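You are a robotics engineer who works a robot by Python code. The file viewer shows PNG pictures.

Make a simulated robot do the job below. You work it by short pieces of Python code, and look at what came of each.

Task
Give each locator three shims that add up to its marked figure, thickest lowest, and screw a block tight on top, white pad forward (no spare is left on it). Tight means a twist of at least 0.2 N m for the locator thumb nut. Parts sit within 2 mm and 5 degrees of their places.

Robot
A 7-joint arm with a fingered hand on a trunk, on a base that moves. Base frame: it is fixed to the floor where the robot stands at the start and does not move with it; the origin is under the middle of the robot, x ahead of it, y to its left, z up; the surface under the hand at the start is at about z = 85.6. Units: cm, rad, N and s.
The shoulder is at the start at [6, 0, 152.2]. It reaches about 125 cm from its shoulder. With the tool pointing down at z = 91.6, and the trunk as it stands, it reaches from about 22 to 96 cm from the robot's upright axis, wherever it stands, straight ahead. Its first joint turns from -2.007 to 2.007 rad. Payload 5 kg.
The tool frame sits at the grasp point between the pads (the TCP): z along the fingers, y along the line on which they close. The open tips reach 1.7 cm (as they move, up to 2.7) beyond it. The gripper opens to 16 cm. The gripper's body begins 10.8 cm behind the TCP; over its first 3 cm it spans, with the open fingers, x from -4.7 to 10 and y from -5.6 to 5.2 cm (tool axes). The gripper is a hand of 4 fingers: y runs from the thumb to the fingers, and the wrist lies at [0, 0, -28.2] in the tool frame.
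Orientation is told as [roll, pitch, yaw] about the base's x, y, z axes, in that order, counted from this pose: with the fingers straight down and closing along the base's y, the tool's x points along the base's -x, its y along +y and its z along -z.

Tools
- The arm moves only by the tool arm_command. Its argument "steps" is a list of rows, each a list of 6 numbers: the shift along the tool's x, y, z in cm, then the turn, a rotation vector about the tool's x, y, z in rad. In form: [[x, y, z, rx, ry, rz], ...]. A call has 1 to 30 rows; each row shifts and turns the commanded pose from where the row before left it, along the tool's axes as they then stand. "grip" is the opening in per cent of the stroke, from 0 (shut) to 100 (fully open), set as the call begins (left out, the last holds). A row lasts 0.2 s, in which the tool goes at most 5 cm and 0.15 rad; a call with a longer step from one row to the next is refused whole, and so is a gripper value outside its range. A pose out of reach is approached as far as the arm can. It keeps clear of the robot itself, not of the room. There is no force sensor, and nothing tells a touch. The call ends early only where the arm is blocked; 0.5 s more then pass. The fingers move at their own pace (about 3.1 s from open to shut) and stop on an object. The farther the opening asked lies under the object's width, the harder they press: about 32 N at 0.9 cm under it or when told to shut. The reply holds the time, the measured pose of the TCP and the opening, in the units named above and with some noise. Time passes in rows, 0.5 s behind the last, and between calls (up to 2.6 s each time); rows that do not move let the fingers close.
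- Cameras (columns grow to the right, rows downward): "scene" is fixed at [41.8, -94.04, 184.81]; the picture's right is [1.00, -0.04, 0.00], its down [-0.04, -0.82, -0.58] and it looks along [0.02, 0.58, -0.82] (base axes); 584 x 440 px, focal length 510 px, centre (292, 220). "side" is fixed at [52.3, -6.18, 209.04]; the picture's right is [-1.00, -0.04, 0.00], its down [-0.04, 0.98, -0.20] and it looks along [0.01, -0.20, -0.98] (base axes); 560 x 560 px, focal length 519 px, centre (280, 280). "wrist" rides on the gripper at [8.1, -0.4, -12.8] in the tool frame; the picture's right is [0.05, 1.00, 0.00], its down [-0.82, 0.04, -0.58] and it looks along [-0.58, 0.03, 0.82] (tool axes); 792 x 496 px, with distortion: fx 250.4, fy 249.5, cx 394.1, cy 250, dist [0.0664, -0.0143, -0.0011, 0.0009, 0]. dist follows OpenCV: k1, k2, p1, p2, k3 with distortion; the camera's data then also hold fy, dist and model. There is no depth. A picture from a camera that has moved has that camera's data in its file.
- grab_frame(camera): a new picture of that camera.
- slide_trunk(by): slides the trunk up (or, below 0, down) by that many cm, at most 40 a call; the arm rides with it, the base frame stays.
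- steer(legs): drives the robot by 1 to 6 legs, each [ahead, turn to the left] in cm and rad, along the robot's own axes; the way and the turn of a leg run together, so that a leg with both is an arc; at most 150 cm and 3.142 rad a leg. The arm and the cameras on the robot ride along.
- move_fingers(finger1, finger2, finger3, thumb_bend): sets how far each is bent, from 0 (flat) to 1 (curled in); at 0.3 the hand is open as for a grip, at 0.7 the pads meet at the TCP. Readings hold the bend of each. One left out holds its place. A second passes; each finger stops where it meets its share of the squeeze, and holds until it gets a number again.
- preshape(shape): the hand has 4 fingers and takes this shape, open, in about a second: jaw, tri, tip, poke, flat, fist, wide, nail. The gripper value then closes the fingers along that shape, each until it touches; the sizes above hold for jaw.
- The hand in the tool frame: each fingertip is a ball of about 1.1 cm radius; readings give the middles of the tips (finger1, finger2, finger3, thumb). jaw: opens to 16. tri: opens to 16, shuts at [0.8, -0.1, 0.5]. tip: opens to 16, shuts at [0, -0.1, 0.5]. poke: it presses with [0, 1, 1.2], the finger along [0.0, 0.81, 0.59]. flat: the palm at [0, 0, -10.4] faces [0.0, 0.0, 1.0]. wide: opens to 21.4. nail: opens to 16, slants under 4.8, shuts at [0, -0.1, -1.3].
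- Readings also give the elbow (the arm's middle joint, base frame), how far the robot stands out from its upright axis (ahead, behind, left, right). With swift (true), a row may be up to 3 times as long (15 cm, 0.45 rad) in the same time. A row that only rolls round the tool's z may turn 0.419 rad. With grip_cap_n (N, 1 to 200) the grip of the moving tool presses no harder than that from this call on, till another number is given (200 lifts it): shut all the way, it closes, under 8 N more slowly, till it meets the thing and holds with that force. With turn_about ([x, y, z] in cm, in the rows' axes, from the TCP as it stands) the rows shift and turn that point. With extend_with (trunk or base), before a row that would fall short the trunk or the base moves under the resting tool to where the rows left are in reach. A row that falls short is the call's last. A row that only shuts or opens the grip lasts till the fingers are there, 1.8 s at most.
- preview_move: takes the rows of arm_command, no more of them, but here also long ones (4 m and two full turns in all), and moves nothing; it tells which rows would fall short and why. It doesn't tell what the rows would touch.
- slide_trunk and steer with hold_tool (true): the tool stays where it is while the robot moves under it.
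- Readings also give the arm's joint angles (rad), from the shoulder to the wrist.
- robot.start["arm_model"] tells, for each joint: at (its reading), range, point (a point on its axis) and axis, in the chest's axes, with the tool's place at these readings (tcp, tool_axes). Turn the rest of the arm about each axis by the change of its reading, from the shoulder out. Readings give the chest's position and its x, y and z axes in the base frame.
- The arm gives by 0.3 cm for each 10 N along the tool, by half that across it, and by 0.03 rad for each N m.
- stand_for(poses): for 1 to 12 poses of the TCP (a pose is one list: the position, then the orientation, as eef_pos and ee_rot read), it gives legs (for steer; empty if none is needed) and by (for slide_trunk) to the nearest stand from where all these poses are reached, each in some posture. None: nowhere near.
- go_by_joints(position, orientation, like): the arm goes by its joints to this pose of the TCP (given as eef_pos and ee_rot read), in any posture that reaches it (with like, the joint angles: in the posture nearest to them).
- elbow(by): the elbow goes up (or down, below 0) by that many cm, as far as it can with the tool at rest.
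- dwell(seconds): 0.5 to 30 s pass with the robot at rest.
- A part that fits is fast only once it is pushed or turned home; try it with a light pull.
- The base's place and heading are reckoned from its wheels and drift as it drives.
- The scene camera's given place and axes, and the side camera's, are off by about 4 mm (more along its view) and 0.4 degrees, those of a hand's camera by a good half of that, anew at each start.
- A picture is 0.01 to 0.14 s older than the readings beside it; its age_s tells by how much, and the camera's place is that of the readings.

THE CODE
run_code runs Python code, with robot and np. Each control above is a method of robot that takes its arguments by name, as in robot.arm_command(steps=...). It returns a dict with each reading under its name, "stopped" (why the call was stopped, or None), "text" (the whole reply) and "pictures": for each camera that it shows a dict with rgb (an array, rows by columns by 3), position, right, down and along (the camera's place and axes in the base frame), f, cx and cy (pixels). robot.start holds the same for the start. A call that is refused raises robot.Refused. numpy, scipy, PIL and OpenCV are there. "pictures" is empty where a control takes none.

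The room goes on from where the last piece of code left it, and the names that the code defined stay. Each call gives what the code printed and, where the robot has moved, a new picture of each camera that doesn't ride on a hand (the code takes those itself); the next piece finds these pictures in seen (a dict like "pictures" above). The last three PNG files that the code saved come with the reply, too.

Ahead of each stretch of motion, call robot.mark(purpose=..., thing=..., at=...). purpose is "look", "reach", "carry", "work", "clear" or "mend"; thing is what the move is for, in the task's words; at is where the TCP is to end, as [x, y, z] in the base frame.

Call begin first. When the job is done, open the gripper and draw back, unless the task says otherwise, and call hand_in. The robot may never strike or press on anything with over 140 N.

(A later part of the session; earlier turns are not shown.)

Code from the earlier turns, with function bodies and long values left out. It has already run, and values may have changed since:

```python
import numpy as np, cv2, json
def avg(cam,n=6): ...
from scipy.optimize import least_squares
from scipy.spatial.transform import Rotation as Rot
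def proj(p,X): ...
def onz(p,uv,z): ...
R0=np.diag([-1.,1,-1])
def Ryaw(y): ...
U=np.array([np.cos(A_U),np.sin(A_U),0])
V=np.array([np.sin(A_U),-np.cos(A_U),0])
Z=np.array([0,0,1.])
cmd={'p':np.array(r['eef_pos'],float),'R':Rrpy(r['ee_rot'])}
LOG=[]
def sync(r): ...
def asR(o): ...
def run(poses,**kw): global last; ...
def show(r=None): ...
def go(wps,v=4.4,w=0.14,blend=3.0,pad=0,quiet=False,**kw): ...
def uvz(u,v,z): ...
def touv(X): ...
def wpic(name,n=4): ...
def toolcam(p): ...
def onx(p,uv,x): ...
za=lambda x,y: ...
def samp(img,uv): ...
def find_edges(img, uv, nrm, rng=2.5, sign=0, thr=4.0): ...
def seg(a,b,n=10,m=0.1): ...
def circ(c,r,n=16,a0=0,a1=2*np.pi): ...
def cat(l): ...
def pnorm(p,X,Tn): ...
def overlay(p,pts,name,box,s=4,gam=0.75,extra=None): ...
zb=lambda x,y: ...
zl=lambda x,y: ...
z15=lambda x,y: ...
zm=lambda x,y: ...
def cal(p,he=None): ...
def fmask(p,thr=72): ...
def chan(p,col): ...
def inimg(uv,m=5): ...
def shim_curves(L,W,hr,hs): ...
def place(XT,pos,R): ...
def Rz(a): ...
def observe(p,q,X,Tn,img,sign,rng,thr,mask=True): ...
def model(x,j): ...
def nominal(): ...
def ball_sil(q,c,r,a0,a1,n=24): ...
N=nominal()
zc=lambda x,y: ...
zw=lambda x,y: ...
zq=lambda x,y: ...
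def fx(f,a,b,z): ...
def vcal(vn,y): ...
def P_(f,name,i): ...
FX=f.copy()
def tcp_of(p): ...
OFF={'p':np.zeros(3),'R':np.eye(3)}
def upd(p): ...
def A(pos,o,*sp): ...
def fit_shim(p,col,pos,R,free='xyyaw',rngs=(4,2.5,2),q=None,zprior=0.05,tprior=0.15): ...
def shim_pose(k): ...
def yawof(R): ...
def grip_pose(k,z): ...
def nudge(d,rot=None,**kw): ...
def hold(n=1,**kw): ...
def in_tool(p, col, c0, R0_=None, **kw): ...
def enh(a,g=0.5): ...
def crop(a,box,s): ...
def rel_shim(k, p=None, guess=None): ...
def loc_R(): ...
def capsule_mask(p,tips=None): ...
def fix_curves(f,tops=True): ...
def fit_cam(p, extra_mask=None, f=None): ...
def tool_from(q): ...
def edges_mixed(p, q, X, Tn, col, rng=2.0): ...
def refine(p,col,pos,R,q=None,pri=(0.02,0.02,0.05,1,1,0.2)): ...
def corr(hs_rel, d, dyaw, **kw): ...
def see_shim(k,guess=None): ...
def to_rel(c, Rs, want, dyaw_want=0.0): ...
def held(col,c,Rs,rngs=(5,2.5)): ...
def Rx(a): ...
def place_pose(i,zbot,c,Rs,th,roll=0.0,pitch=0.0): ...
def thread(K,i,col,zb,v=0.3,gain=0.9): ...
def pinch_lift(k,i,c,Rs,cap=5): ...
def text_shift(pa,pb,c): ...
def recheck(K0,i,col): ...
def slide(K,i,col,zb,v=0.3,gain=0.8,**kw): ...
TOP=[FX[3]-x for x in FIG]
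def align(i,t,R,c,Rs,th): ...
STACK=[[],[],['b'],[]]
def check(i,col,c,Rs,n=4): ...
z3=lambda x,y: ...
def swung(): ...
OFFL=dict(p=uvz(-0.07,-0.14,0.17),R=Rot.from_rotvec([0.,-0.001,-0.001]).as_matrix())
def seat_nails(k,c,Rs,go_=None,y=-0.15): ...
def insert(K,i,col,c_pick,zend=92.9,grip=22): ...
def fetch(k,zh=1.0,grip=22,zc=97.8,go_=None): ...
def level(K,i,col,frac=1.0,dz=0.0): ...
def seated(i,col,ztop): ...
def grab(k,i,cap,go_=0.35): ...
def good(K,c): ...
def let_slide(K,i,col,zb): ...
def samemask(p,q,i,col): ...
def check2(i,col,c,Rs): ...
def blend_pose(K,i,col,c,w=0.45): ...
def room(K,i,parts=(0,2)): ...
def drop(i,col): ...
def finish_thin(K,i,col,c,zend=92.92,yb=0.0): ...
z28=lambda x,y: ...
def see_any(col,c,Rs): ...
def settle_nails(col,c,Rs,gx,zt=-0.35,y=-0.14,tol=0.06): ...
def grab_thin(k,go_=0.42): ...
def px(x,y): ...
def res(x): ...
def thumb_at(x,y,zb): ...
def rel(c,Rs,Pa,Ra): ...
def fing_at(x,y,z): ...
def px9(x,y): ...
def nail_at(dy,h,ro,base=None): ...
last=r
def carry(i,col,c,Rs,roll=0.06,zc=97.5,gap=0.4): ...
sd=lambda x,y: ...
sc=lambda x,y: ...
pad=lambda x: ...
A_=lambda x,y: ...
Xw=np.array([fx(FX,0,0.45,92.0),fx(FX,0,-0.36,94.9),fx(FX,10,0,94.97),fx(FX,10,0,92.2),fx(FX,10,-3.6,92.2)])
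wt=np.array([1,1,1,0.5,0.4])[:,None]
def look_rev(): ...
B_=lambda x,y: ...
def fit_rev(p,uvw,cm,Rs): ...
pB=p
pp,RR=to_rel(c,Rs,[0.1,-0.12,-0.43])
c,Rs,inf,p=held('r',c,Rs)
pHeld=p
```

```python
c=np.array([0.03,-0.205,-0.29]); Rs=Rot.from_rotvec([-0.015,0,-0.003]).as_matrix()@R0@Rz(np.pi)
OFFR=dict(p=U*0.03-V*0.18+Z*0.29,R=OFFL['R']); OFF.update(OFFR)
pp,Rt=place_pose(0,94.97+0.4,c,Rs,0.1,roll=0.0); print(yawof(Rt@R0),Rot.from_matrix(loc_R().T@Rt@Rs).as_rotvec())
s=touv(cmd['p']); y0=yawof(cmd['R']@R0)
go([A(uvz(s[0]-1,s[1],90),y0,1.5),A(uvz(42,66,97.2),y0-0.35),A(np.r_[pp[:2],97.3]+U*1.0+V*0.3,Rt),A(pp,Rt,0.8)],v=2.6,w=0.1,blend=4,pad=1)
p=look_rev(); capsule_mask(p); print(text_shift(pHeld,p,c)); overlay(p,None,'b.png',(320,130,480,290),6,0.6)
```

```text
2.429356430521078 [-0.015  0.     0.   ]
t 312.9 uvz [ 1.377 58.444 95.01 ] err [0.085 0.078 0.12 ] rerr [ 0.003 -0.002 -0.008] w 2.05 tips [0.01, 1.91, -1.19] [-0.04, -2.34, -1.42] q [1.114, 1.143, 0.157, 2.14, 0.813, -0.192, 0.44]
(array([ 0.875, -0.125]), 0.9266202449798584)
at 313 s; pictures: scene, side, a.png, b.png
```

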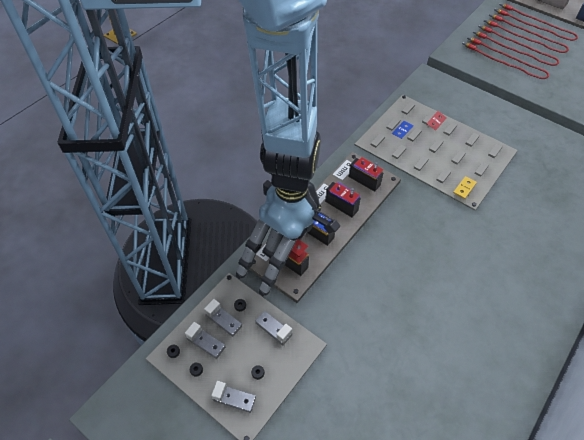

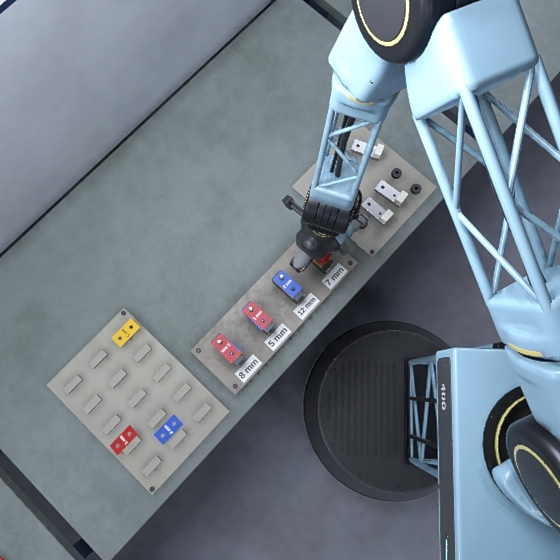

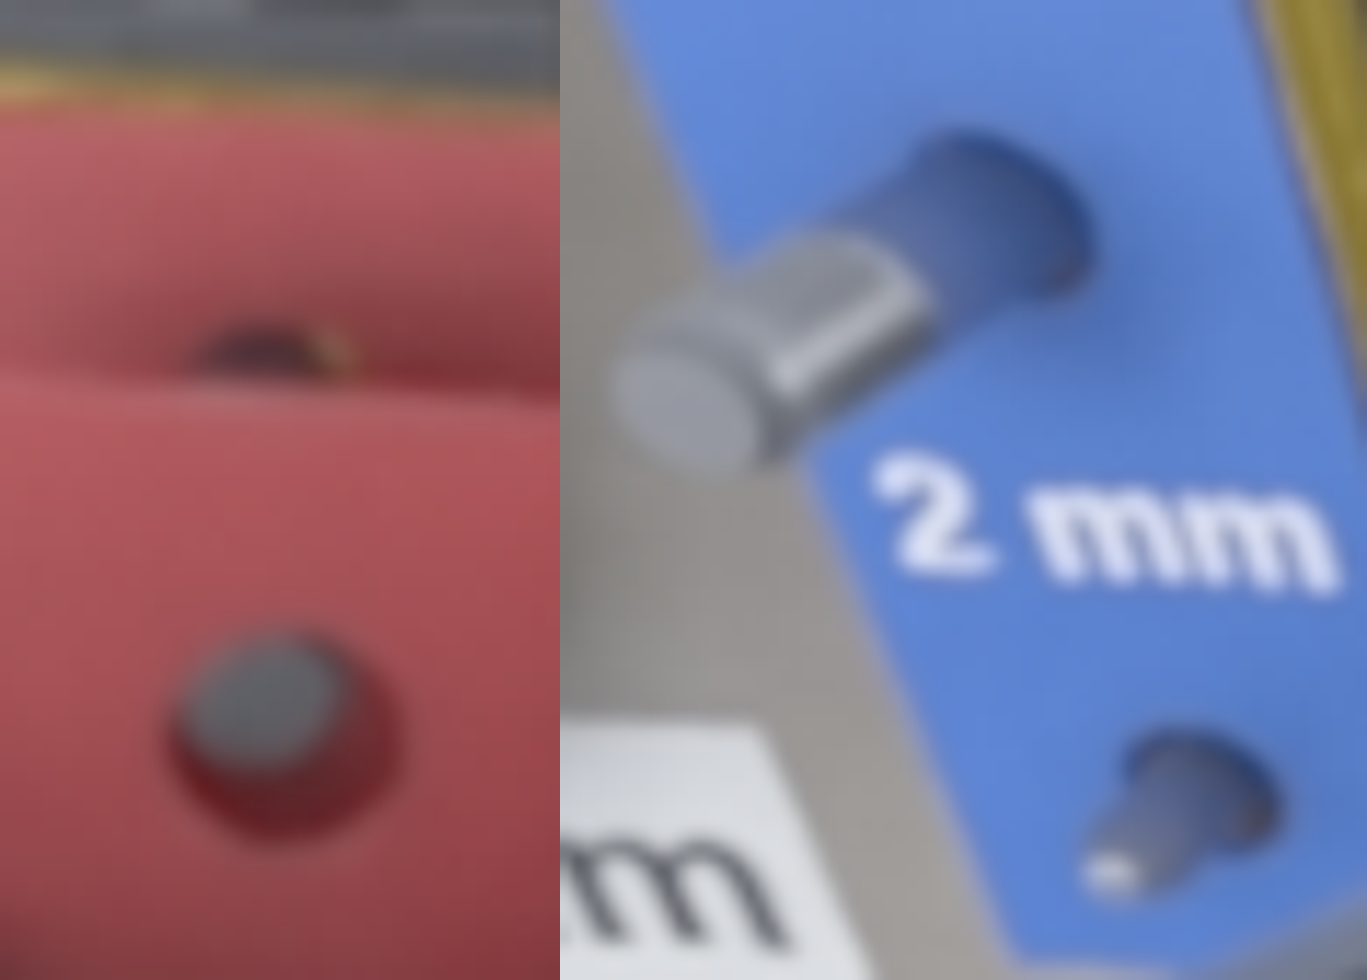

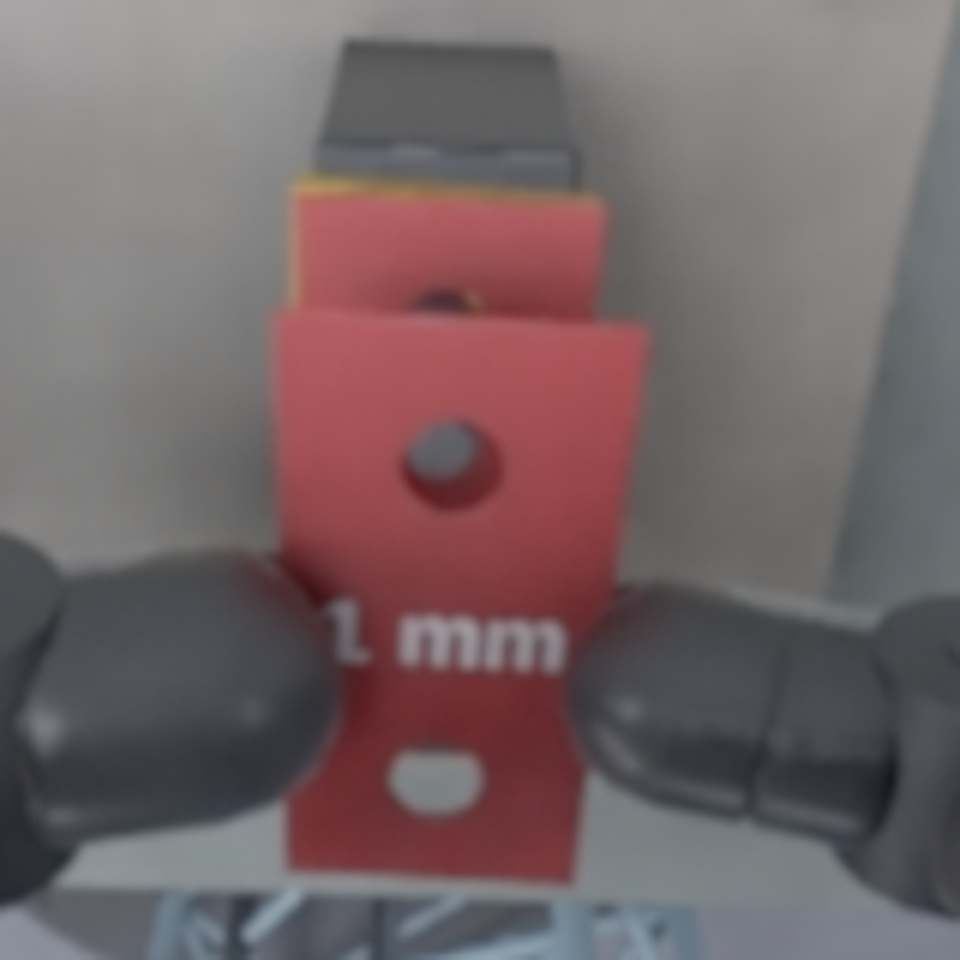

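```python
Xw[0]=fx(FX,0,0.43,92.1)
cn=c+np.array([0,0.05,0]); print((proj(cal(N),cn+Rs@np.array([1.8,0,0]))[0]-[375,155])*14)
t,R,hs,ds,dy=fit_rev(p,np.array([A_(262,322),A_(262,775),B_(687,412),B_(1000,214),B_(1200,788)]),cn,Rs); print(dy)
```

```text
[288.805 740.871]
[ 0.42  0.7  -0.28 -0.57 -0.15  0.14  0.06 -0.31  0.19 -0.16]
off [-0.02  -0.224  0.133]
stud hole z 95.20 off [0.111 0.043]  pin hole z 95.22 off [0.091 0.043]
0.005491473424273754
at 313 s; pictures: none, as the robot has not moved
```

```python
p1=cmd['p']+U*0.1+V*0.03; Rq=Rz(0.003)@cmd['R']
run([(p1,Rq)]+[(p1-Z*d,Rq) for d in(0.15,0.4,0.7,1.0,1.0)]); show()
p=look_rev(); print(text_shift(pHeld,p,c)); overlay(p,None,'b.png',(320,130,480,290),6,0.6)
```

```text
t 314.4 uvz [ 1.502 58.22  94.22 ] err [-0.093  0.261  0.33 ] rerr [ 0.004 -0.001 -0.003] w 1.94 tips [-0.07, 1.94, -1.05] [0.06, -2.28, -1.41] q [1.119, 1.162, 0.162, 2.129, 0.81, -0.204, 0.431]
(array([ 2. , -0.5]), 0.940675675868988)
at 314 s; pictures: scene, side, a.png, b.png
```

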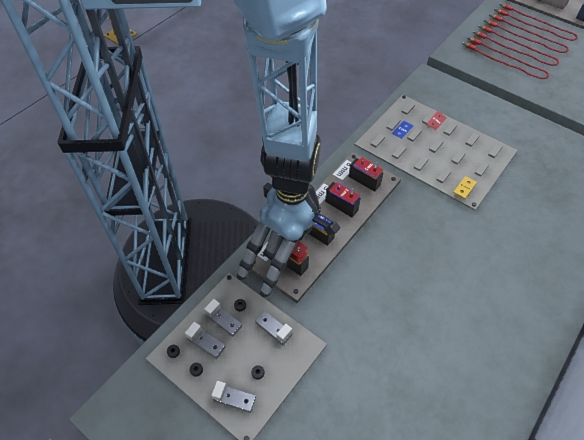

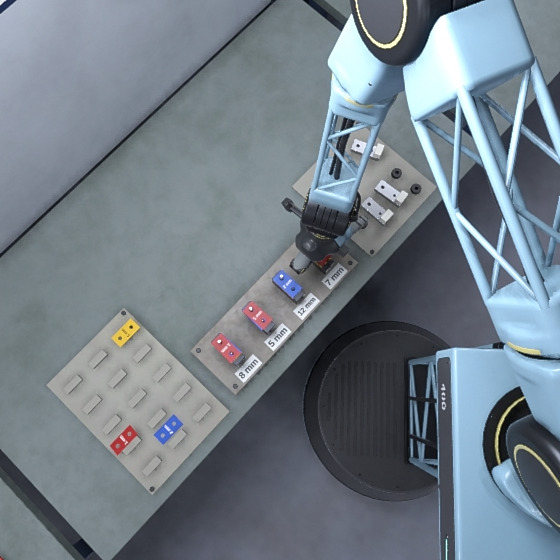

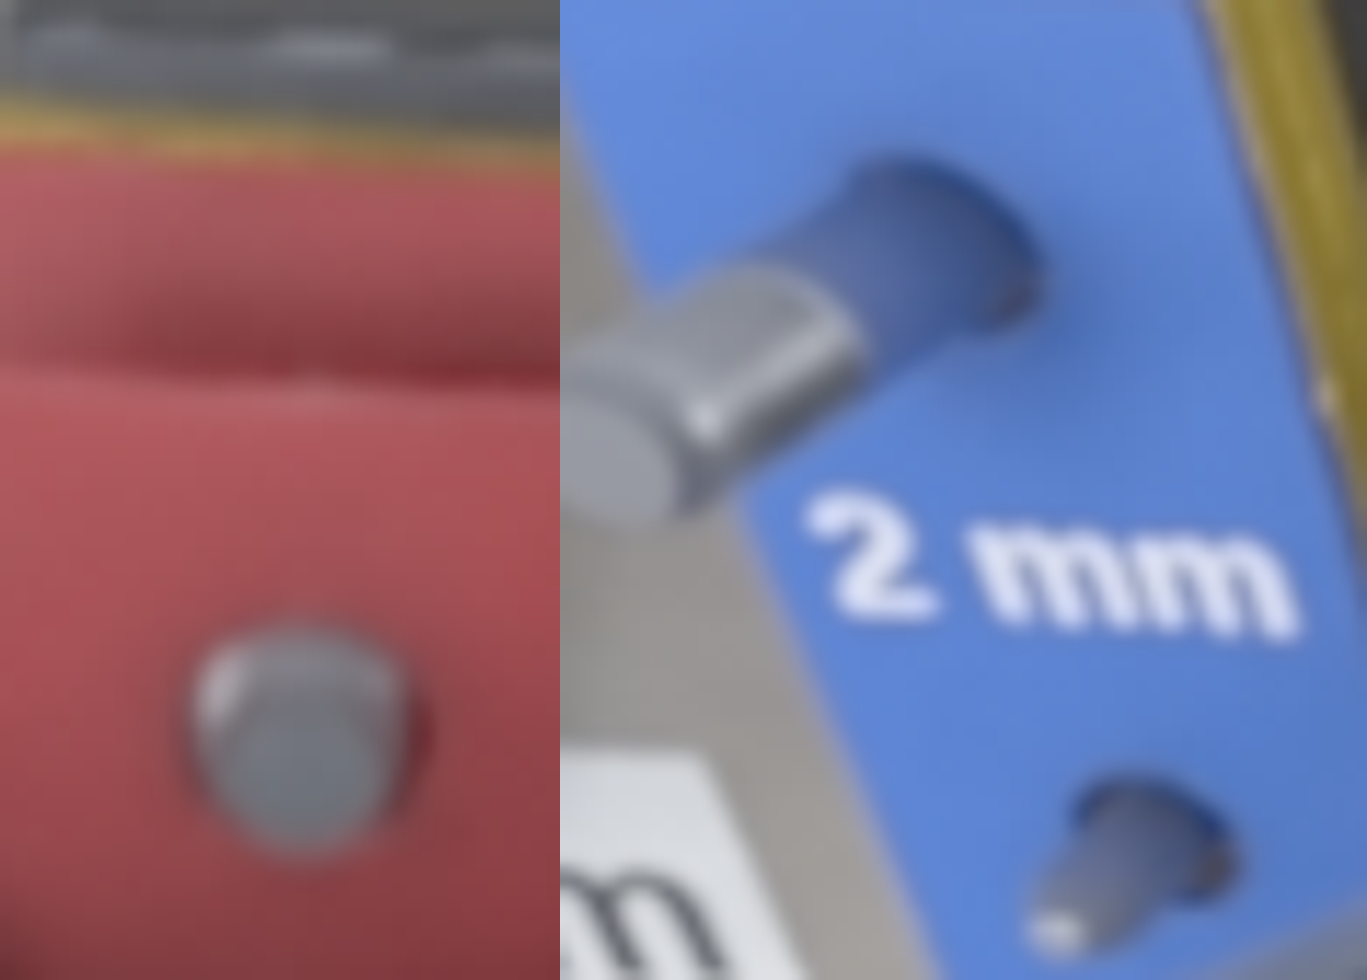

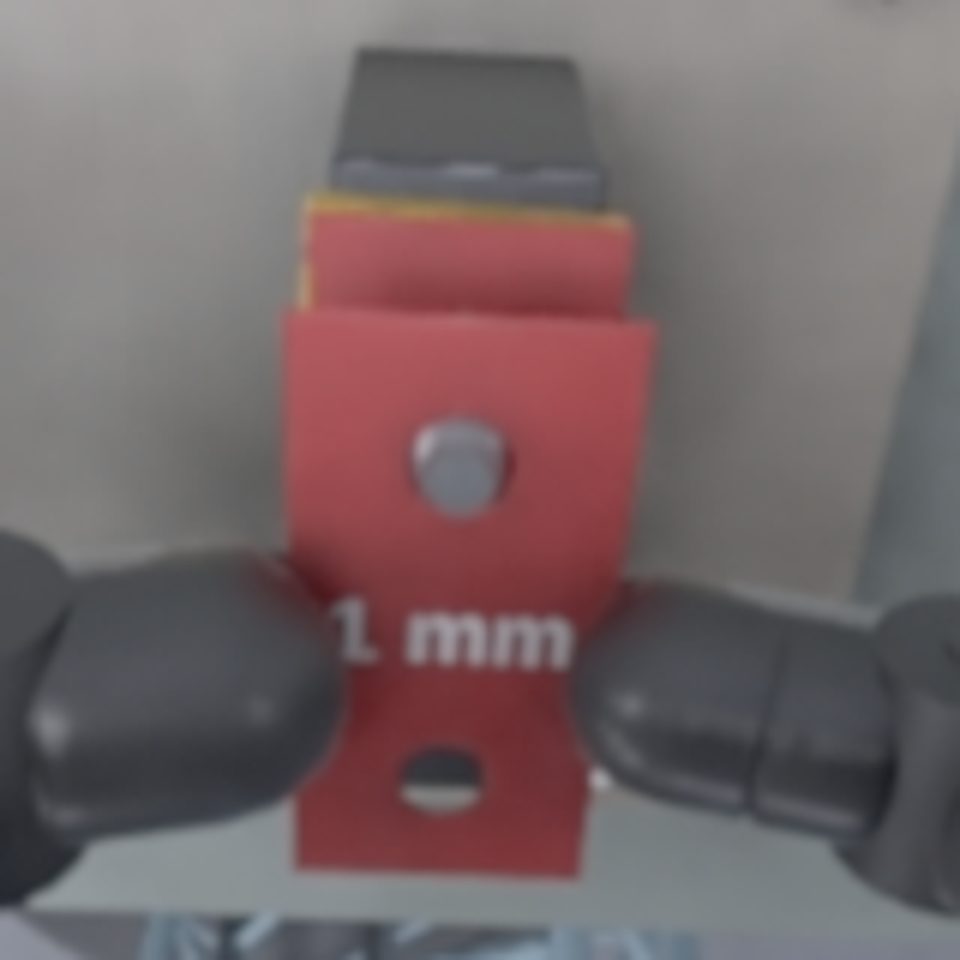

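```python
p1=cmd['p']-U*0.035+V*0.07
run([(p1-Z*d,cmd['R']) for d in(0.2,0.6,1.0,1.3,1.55,1.55)]); show()
p=wpic('cur',8); print(text_shift(pHeld,p,c)); overlay(p,None,'b.png',(320,130,480,290),6,0.6)
```

```text
t 316.0 uvz [ 1.308 58.517 92.54 ] err [-0.023 -0.007  0.2  ] rerr [ 0.003 -0.002 -0.003] w 1.66 tips [-0.02, 1.61, -1.3] [0.06, -2.28, -1.41] q [1.124, 1.197, 0.169, 2.105, 0.799, -0.216, 0.433]
(array([ 3.5 , -2.75]), 0.5583371520042419)
at 316 s; pictures: scene, side, b.png
```

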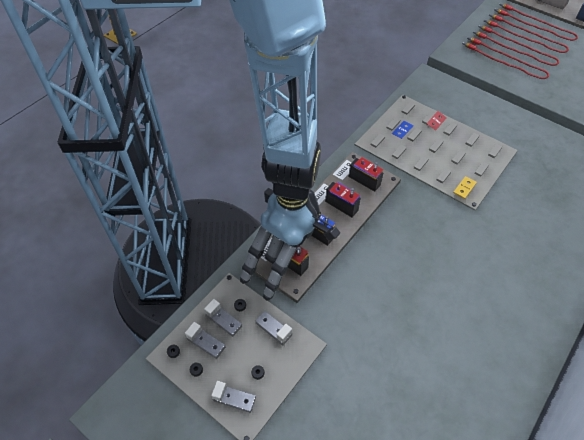

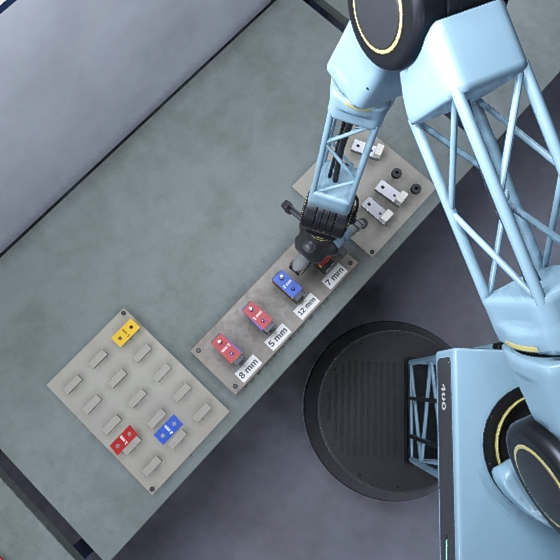

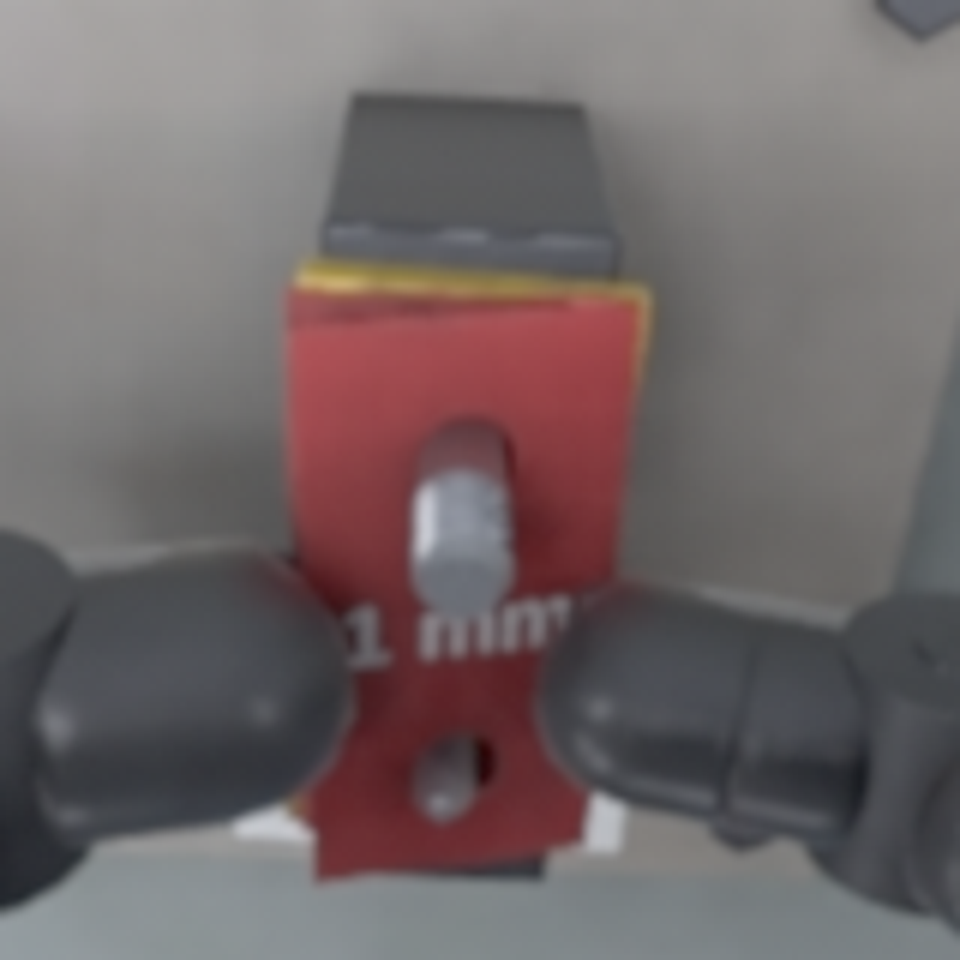

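```python
robot.mark(purpose='clear',thing='1 mm shim',at=[*fx(FX,0,-1.8,97.8).round(1)])
hold(1,grip=24,grip_cap_n=200)
p=wpic('cur',8); overlay(p,None,'b.png',(320,130,480,290),6,0.6); pLOC0b=p
```

```text
t 317.4 uvz [ 1.285 58.536 92.56 ] err [-0.023 -0.037  0.22 ] rerr [ 0.003 -0.002 -0.003] w 3.75 tips [-0.05, 2.92, -1.2] [-0.08, -3.18, -1.39] q [1.124, 1.197, 0.169, 2.105, 0.799, -0.216, 0.433]
at 317 s; pictures: scene, side, b.png
```

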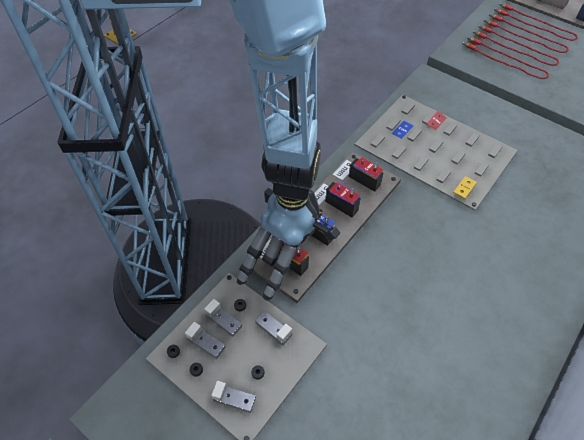

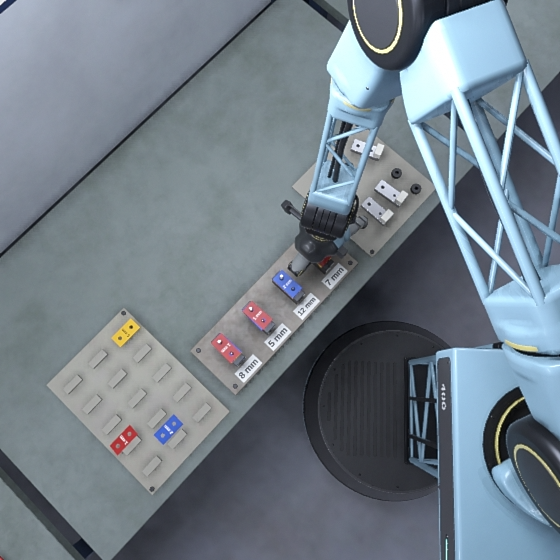

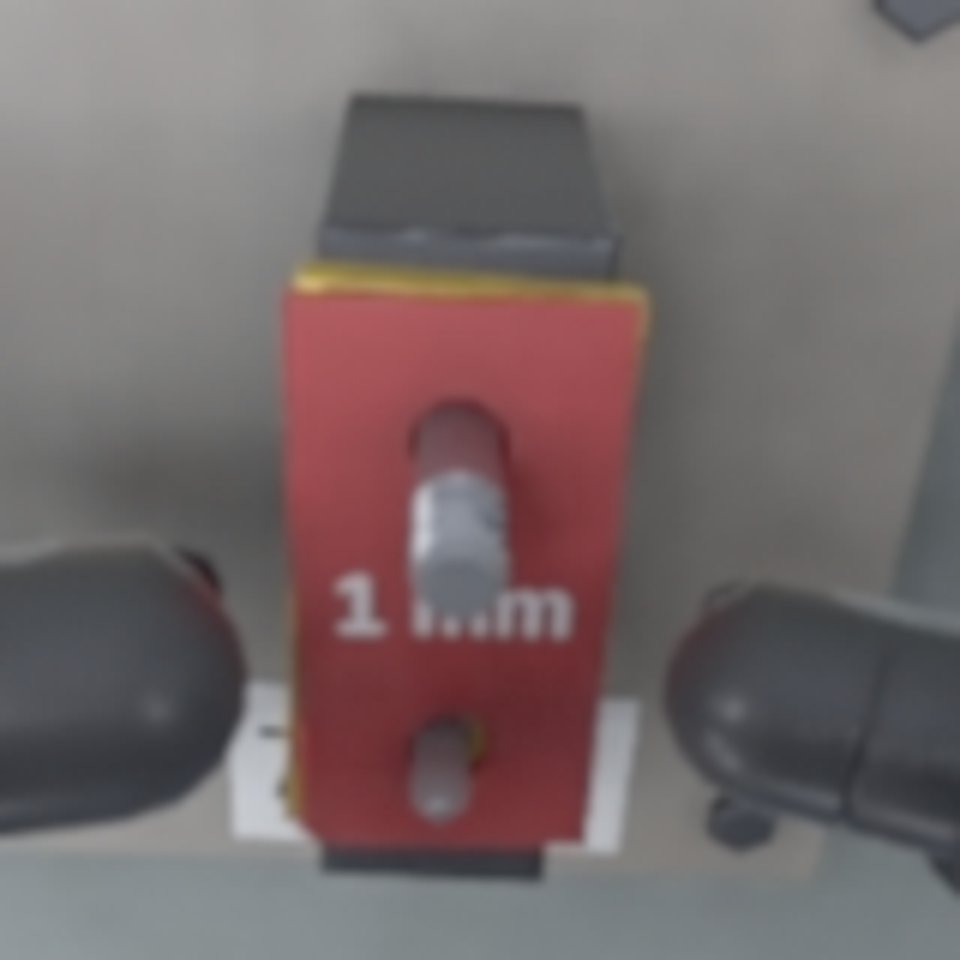

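```python
STACK[0].append('r'); TOP[0]+=0.1; print(STACK,TOP)
overlay(pB,None,'a.png',(490,0,792,290),3.6,0.75)
ps=avg('side',12); overlay(ps,None,'b.png',(285,115,445,265),7,0.8)
ps2=avg('scene',12); overlay(ps2,None,'c.png',(140,270,330,440),6,0.8)
```

```text
[['y', 'r', 'r'], ['y', 'y', 'b'], ['b', 'b', 'r'], ['y', 'b', 'r']] [np.float64(92.20574178196262), np.float64(92.20574178196263), np.float64(92.20574178196263), np.float64(92.20574178196263)]
at 317 s; pictures: a.png, b.png, c.png
```

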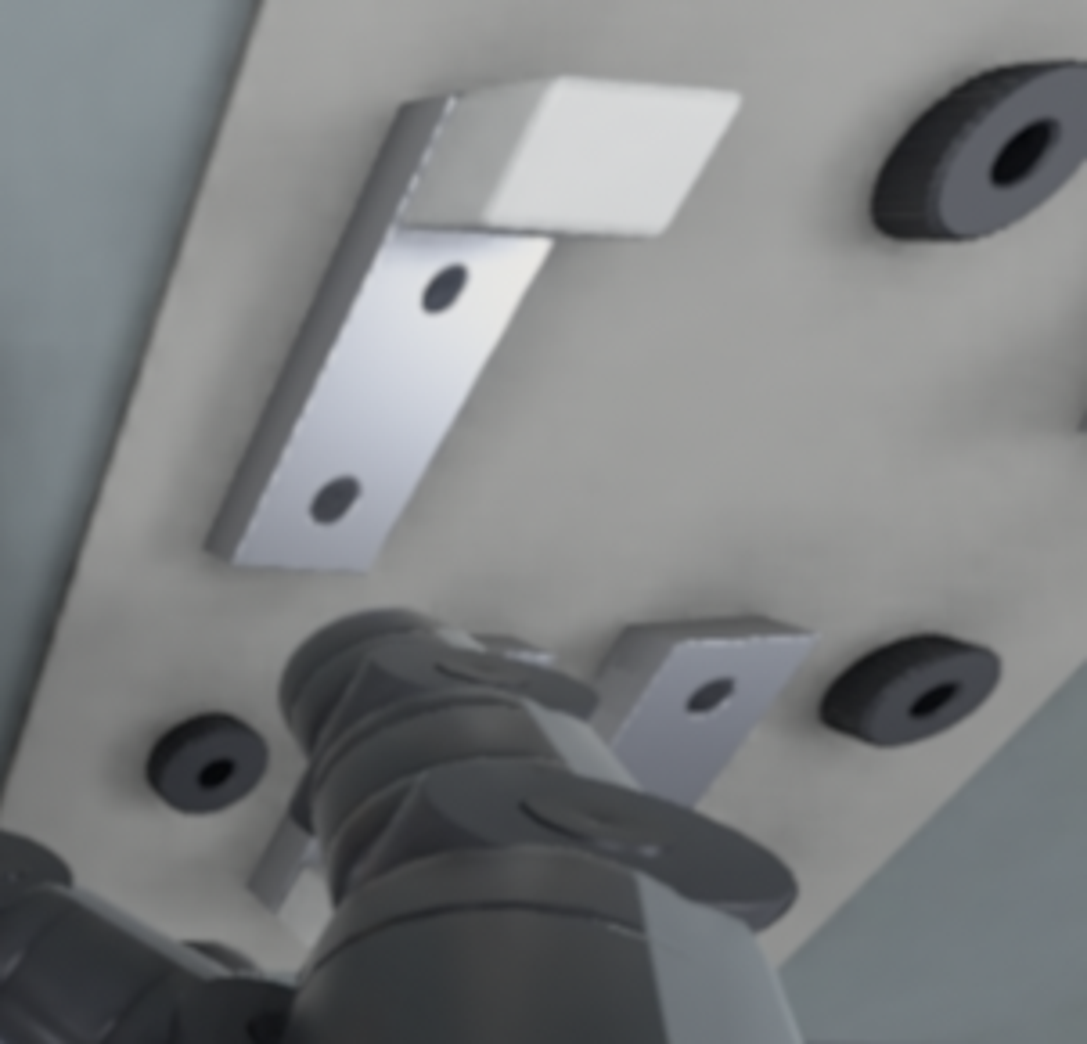

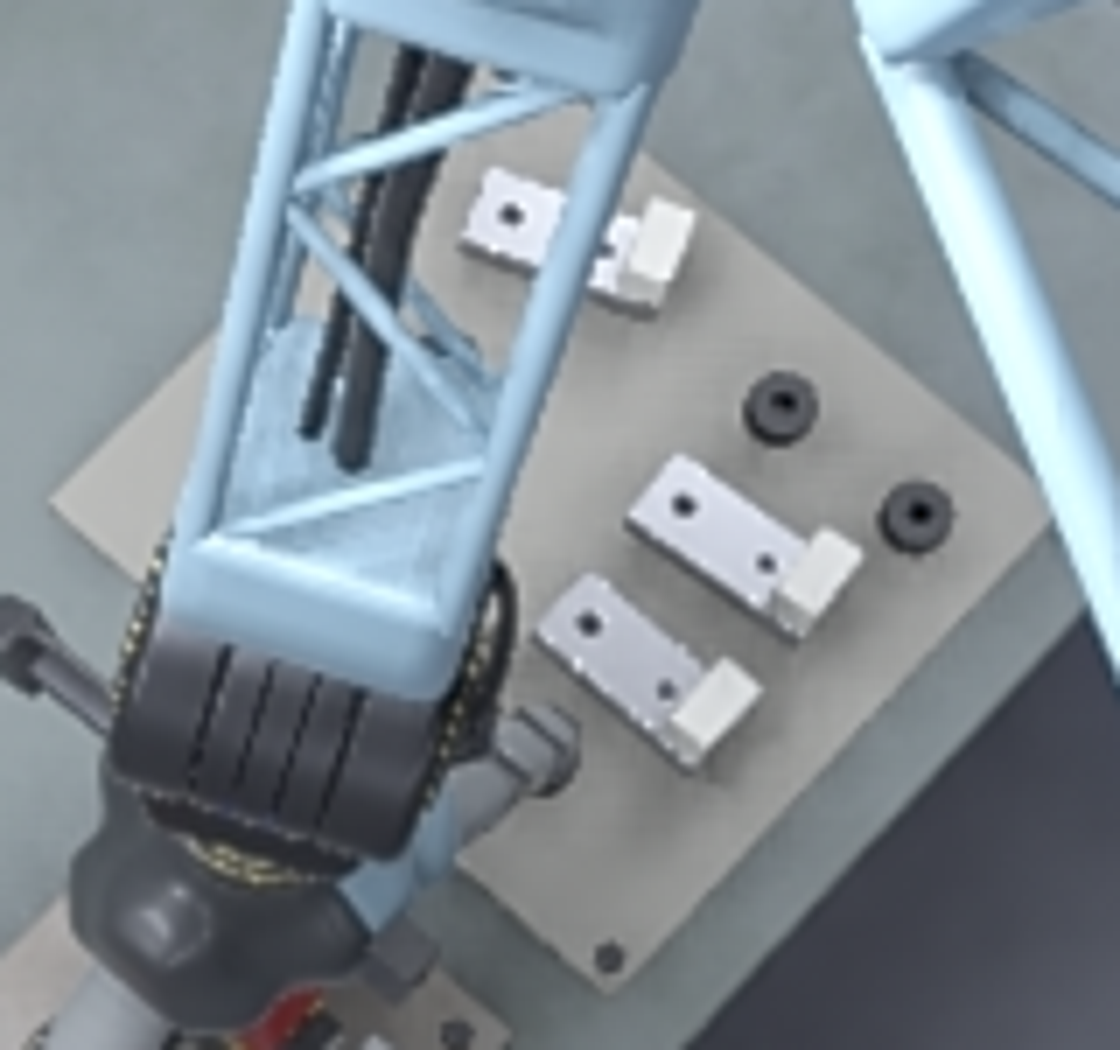

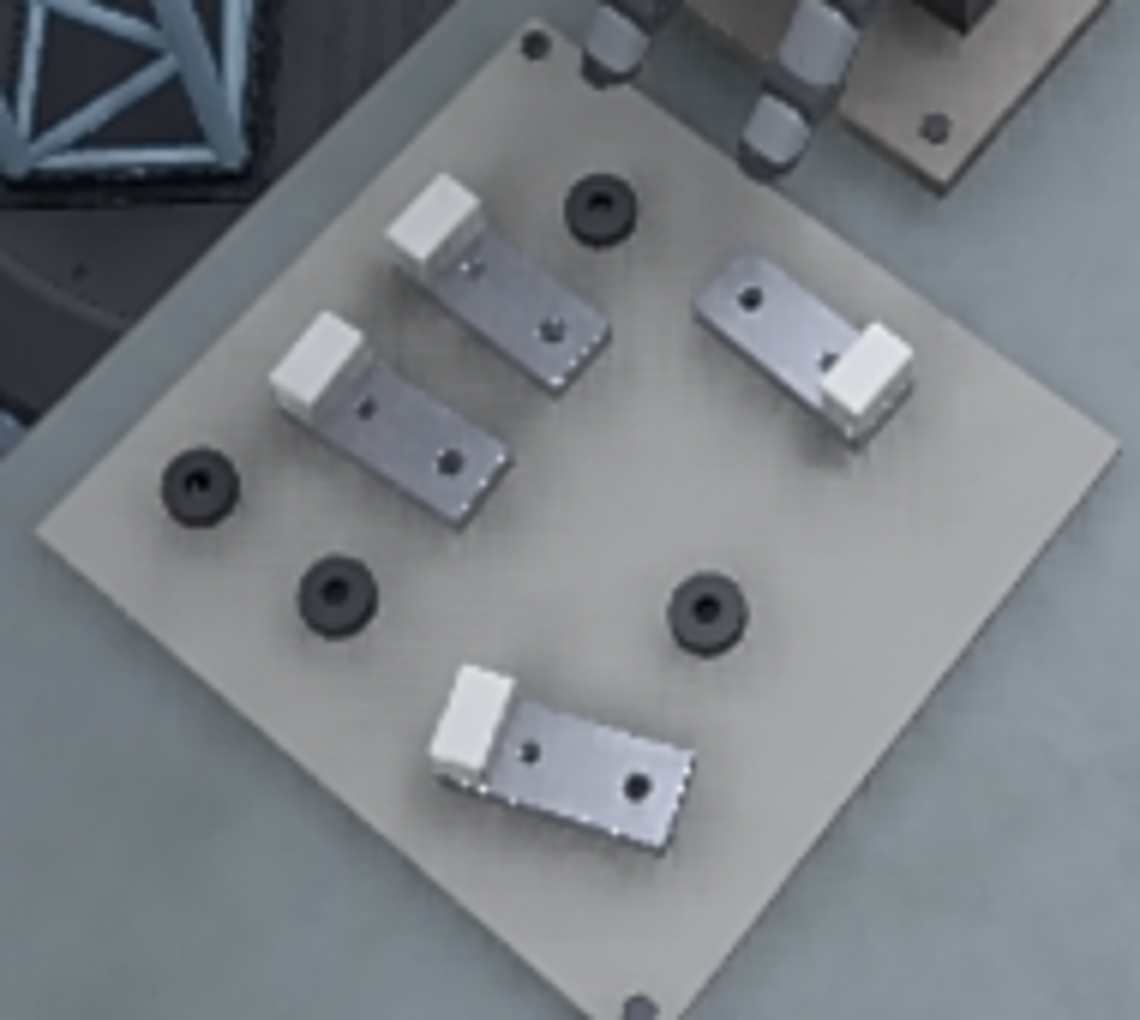

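```python
q0=cal(pB); XwB=Xw.copy(); XwB[0]=fx(FX,0,0.45,92.0); uvB=np.array([A_(275,352),A_(287,798),B_(703,443),B_(1005,243),B_(1203,815)])
s=least_squares(lambda z:np.r_[((proj(cal(q0,z),XwB)-uvB)*wt).ravel(),z[:3]/0.3*0.4,z[3:]/0.003*0.4],np.zeros(6)); qB=cal(q0,s.x)
C_=lambda x,y:np.array([490+x/3.6,y/3.6])
obs=np.array([C_(*a) for a in[(335,500),(444,288),(235,563),(367,570),(205,550),(455,97),(402,105),(560,76),(741,94),(663,235),(484,223),(403,223)]])
def blkpts(z):
    Lb,Lf,W,T,p0,p1,pw,ph=z[4:]; # x from the stud hole toward the pad
    M=np.array([[0,0,0],[3.6,0,0],[-Lb,-W,0],[-Lb,W,0],[-Lb,-W,-T],[Lf,-W,0],[Lf,-W,-T],[p1,-pw,ph],[p1,pw,ph],[p0,pw,ph],[p0,-pw,ph],[p0,-pw,0]])
    M=M*[1,-1,1]
    return z[:3]+M@Rz(z[3]).T
z0=np.r_[uvz(-12.8,62.2,87.3),np.arctan2(V[1],V[0]),1.4,6,1.5,1,4.4,6,1.45,2]
s=least_squares(lambda z:(proj(qB,blkpts(z))-obs).ravel(),z0); print(touv(s.x[:3]),s.x[3]-np.arctan2(V[1],V[0]),s.x[4:].round(2),s.fun.round(1))
overlay(pB,proj(qB,blkpts(s.x)),'a.png',(490,0,792,290),3.6,0.75)
# nuts
for nm,ctr,ed in(('B',(1025,153),[(938,205)]),('A',(215,772),[(268,755)]),('C',(935,700),[(1001,665)])):
    for z in(86.3,86.6,86.9): 
        X=onz(qB,np.array([C_(*ctr)]+[C_(*e) for e in ed]),z); print(nm,z,touv(X[0]),np.linalg.norm(X[1]-X[0]))
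```

```text
[-12.789  62.298  87.178] -0.04390087612003246 [1.36 6.12 1.47 1.29 4.46 6.15 1.42 2.08] [ 0.3  0.2  0.4  0.2 -0.   0.2  0.3  0.5 -0.1 -0.5  0.1 -0.1  0.2  0.3  0.   0.2  0.5  0.1 -1.1 -0.3  0.6 -0.7 -1.3  0.1]
B 86.3 [-22.8   68.12  86.3 ] 1.2589675437883974
B 86.6 [-22.454  68.094  86.6  ] 1.2414594107332977
B 86.9 [-22.108  68.068  86.9  ] 1.2239512776782118
A 86.3 [-13.59   55.521  86.3  ] 1.2551175937784023
A 86.6 [-13.372  55.671  86.6  ] 1.2376630009733112
A 86.9 [-13.154  55.821  86.9  ] 1.2202084081682132
C 86.3 [-29.979  57.848  86.3  ] 1.215610316588916
C 86.6 [-29.534  57.965  86.6  ] 1.198705141176739
C 86.9 [-29.088  58.083  86.9  ] 1.1817999657645686
at 317 s; pictures: a.png
```

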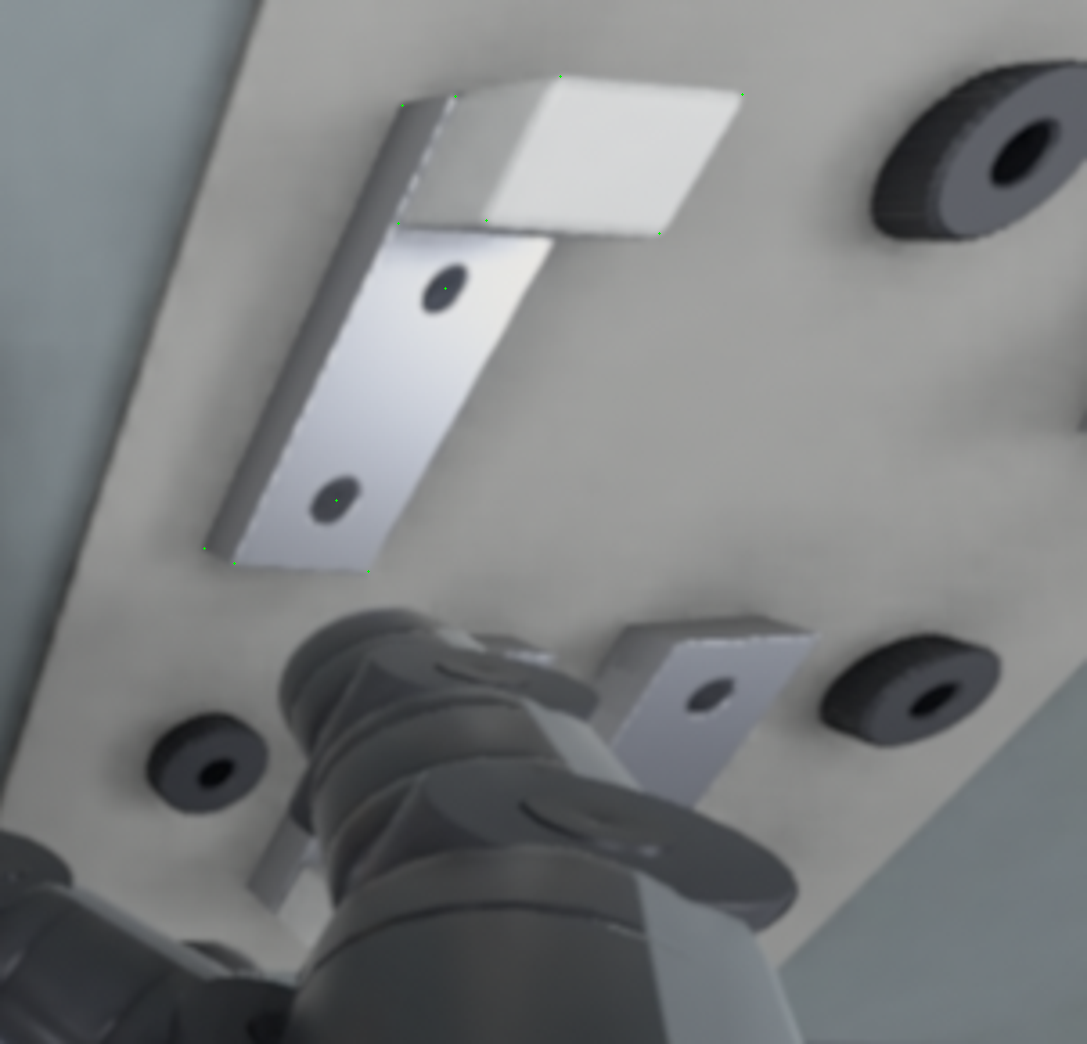

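```python
for l in LOG:
    if l.get('shape')!='nail' and l['t']<250: print(l['t'],l.get('shape'),touv(np.array(l['eef_pos'])).round(1),l['width'],l['bend'],l['fingertips'])
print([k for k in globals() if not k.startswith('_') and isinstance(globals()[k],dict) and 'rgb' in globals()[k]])
print(robot.start['text'][:1500])
```

```text
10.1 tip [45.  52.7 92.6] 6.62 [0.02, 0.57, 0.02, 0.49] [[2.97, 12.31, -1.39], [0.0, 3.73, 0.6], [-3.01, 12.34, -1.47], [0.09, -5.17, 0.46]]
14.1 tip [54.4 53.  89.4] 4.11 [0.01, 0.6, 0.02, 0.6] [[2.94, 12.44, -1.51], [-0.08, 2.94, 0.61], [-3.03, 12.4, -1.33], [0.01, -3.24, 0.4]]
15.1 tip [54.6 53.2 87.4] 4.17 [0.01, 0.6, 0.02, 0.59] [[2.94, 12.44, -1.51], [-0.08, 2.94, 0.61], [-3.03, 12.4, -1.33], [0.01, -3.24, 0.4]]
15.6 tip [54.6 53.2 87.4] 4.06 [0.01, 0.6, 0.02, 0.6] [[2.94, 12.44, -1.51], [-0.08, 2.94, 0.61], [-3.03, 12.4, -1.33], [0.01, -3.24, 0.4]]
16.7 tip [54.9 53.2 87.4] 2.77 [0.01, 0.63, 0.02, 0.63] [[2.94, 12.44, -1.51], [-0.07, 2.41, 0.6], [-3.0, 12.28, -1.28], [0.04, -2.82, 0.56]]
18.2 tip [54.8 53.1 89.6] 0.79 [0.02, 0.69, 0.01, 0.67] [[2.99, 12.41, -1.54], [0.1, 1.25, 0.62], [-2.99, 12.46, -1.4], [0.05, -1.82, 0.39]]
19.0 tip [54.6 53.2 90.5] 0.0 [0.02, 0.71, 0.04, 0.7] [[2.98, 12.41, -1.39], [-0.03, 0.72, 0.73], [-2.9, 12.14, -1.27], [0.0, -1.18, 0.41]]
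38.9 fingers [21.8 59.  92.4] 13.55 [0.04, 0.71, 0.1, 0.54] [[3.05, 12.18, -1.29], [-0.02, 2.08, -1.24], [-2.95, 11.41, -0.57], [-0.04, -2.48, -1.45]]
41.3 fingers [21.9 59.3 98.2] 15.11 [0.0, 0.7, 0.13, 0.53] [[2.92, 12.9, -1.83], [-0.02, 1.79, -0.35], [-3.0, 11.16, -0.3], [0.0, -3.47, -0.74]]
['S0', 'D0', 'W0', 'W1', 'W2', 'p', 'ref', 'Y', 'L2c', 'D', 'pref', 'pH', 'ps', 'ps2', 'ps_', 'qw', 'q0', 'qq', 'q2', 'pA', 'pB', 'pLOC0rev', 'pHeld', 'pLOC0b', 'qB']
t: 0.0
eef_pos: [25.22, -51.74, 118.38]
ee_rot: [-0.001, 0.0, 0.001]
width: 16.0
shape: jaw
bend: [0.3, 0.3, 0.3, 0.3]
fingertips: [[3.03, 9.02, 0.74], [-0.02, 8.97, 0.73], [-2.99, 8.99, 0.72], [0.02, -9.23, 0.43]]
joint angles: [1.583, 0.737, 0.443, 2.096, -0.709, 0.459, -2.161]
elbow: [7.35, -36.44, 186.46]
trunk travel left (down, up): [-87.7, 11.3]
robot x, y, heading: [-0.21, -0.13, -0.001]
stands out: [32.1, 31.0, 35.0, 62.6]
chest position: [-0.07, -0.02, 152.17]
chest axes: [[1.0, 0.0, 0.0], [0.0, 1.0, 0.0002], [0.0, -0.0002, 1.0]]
at 317 s; pictures: none, as the robot has not moved
```

```python
print(FX, cal(N)['position'])
```

```text
[ 1.489 60.081 -0.004 92.206 86.748  1.339  1.704 -6.177  2.764  1.126  3.112 -6.733 -9.74 ] [  7.853  -0.542 -12.819]
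at 317 s; pictures: none, as the robot has not moved
```

```python
AV=np.arctan2(V[1],V[0])
# stud hole (u,v) and the direction from the stud hole to the pad, as a yaw in the base frame
def ang(du,dv): d=U*du+V*dv; return np.arctan2(d[1],d[0])
BL={3:(uvz(-12.79,62.30,87.2),AV-0.044),1:(uvz(-17.85,57.72,87.2),ang(0.03,-3.64)),2:(uvz(-23.44,58.21,87.2),ang(-0.30,-3.56)),4:(uvz(-27.61,70.02,87.2),ang(-1.29,-3.39))}
GX=2.6
def blk_grip(k,h):
    c,a=BL[k]; d=np.array([np.cos(a),np.sin(a),0]); return c+d*GX+Z*h,Ryaw(a-np.pi)
g,Rg=blk_grip(3,3.6); print(touv(g),yawof(Rg@R0),Rg[:,0],V)
s=touv(cmd['p']); go([(uvz(s[0],s[1],96.0),cmd['R'],2.0),(uvz(s[0]-3,s[1]+1.5,98.3),cmd['R'],2.5)],blend=1.0,quiet=True)
robot.mark(purpose='reach',thing='block',at=[*(g-Z*3).round(1)])
r=robot.preshape(shape='tip'); last=r
OFF.update(OFFR)
go([A(g+Z*7.2,Rg,1.5),A(g,Rg,1.4)],blend=3,grip=27,grip_cap_n=200,pad=1)
p=wpic('blk3',8); overlay(p,None,'a.png',(260,90,560,330),4,0.7)
```

```text
[-12.904  64.897  90.8  ] 2.392479635784084 [ 0.732 -0.681  0.   ] [ 0.762 -0.648  0.   ]
t 323.1 uvz [-12.866  64.775  90.8  ] err [-0.186  0.248  0.29 ] rerr [ 0.003  0.001 -0.002] w 4.28 tips [-0.02, 3.11, 0.57] [-0.02, -3.37, 0.37] q [1.084, 1.241, -0.098, 1.829, 0.89, 0.12, 0.319]
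at 323 s; pictures: scene, side, a.png
```

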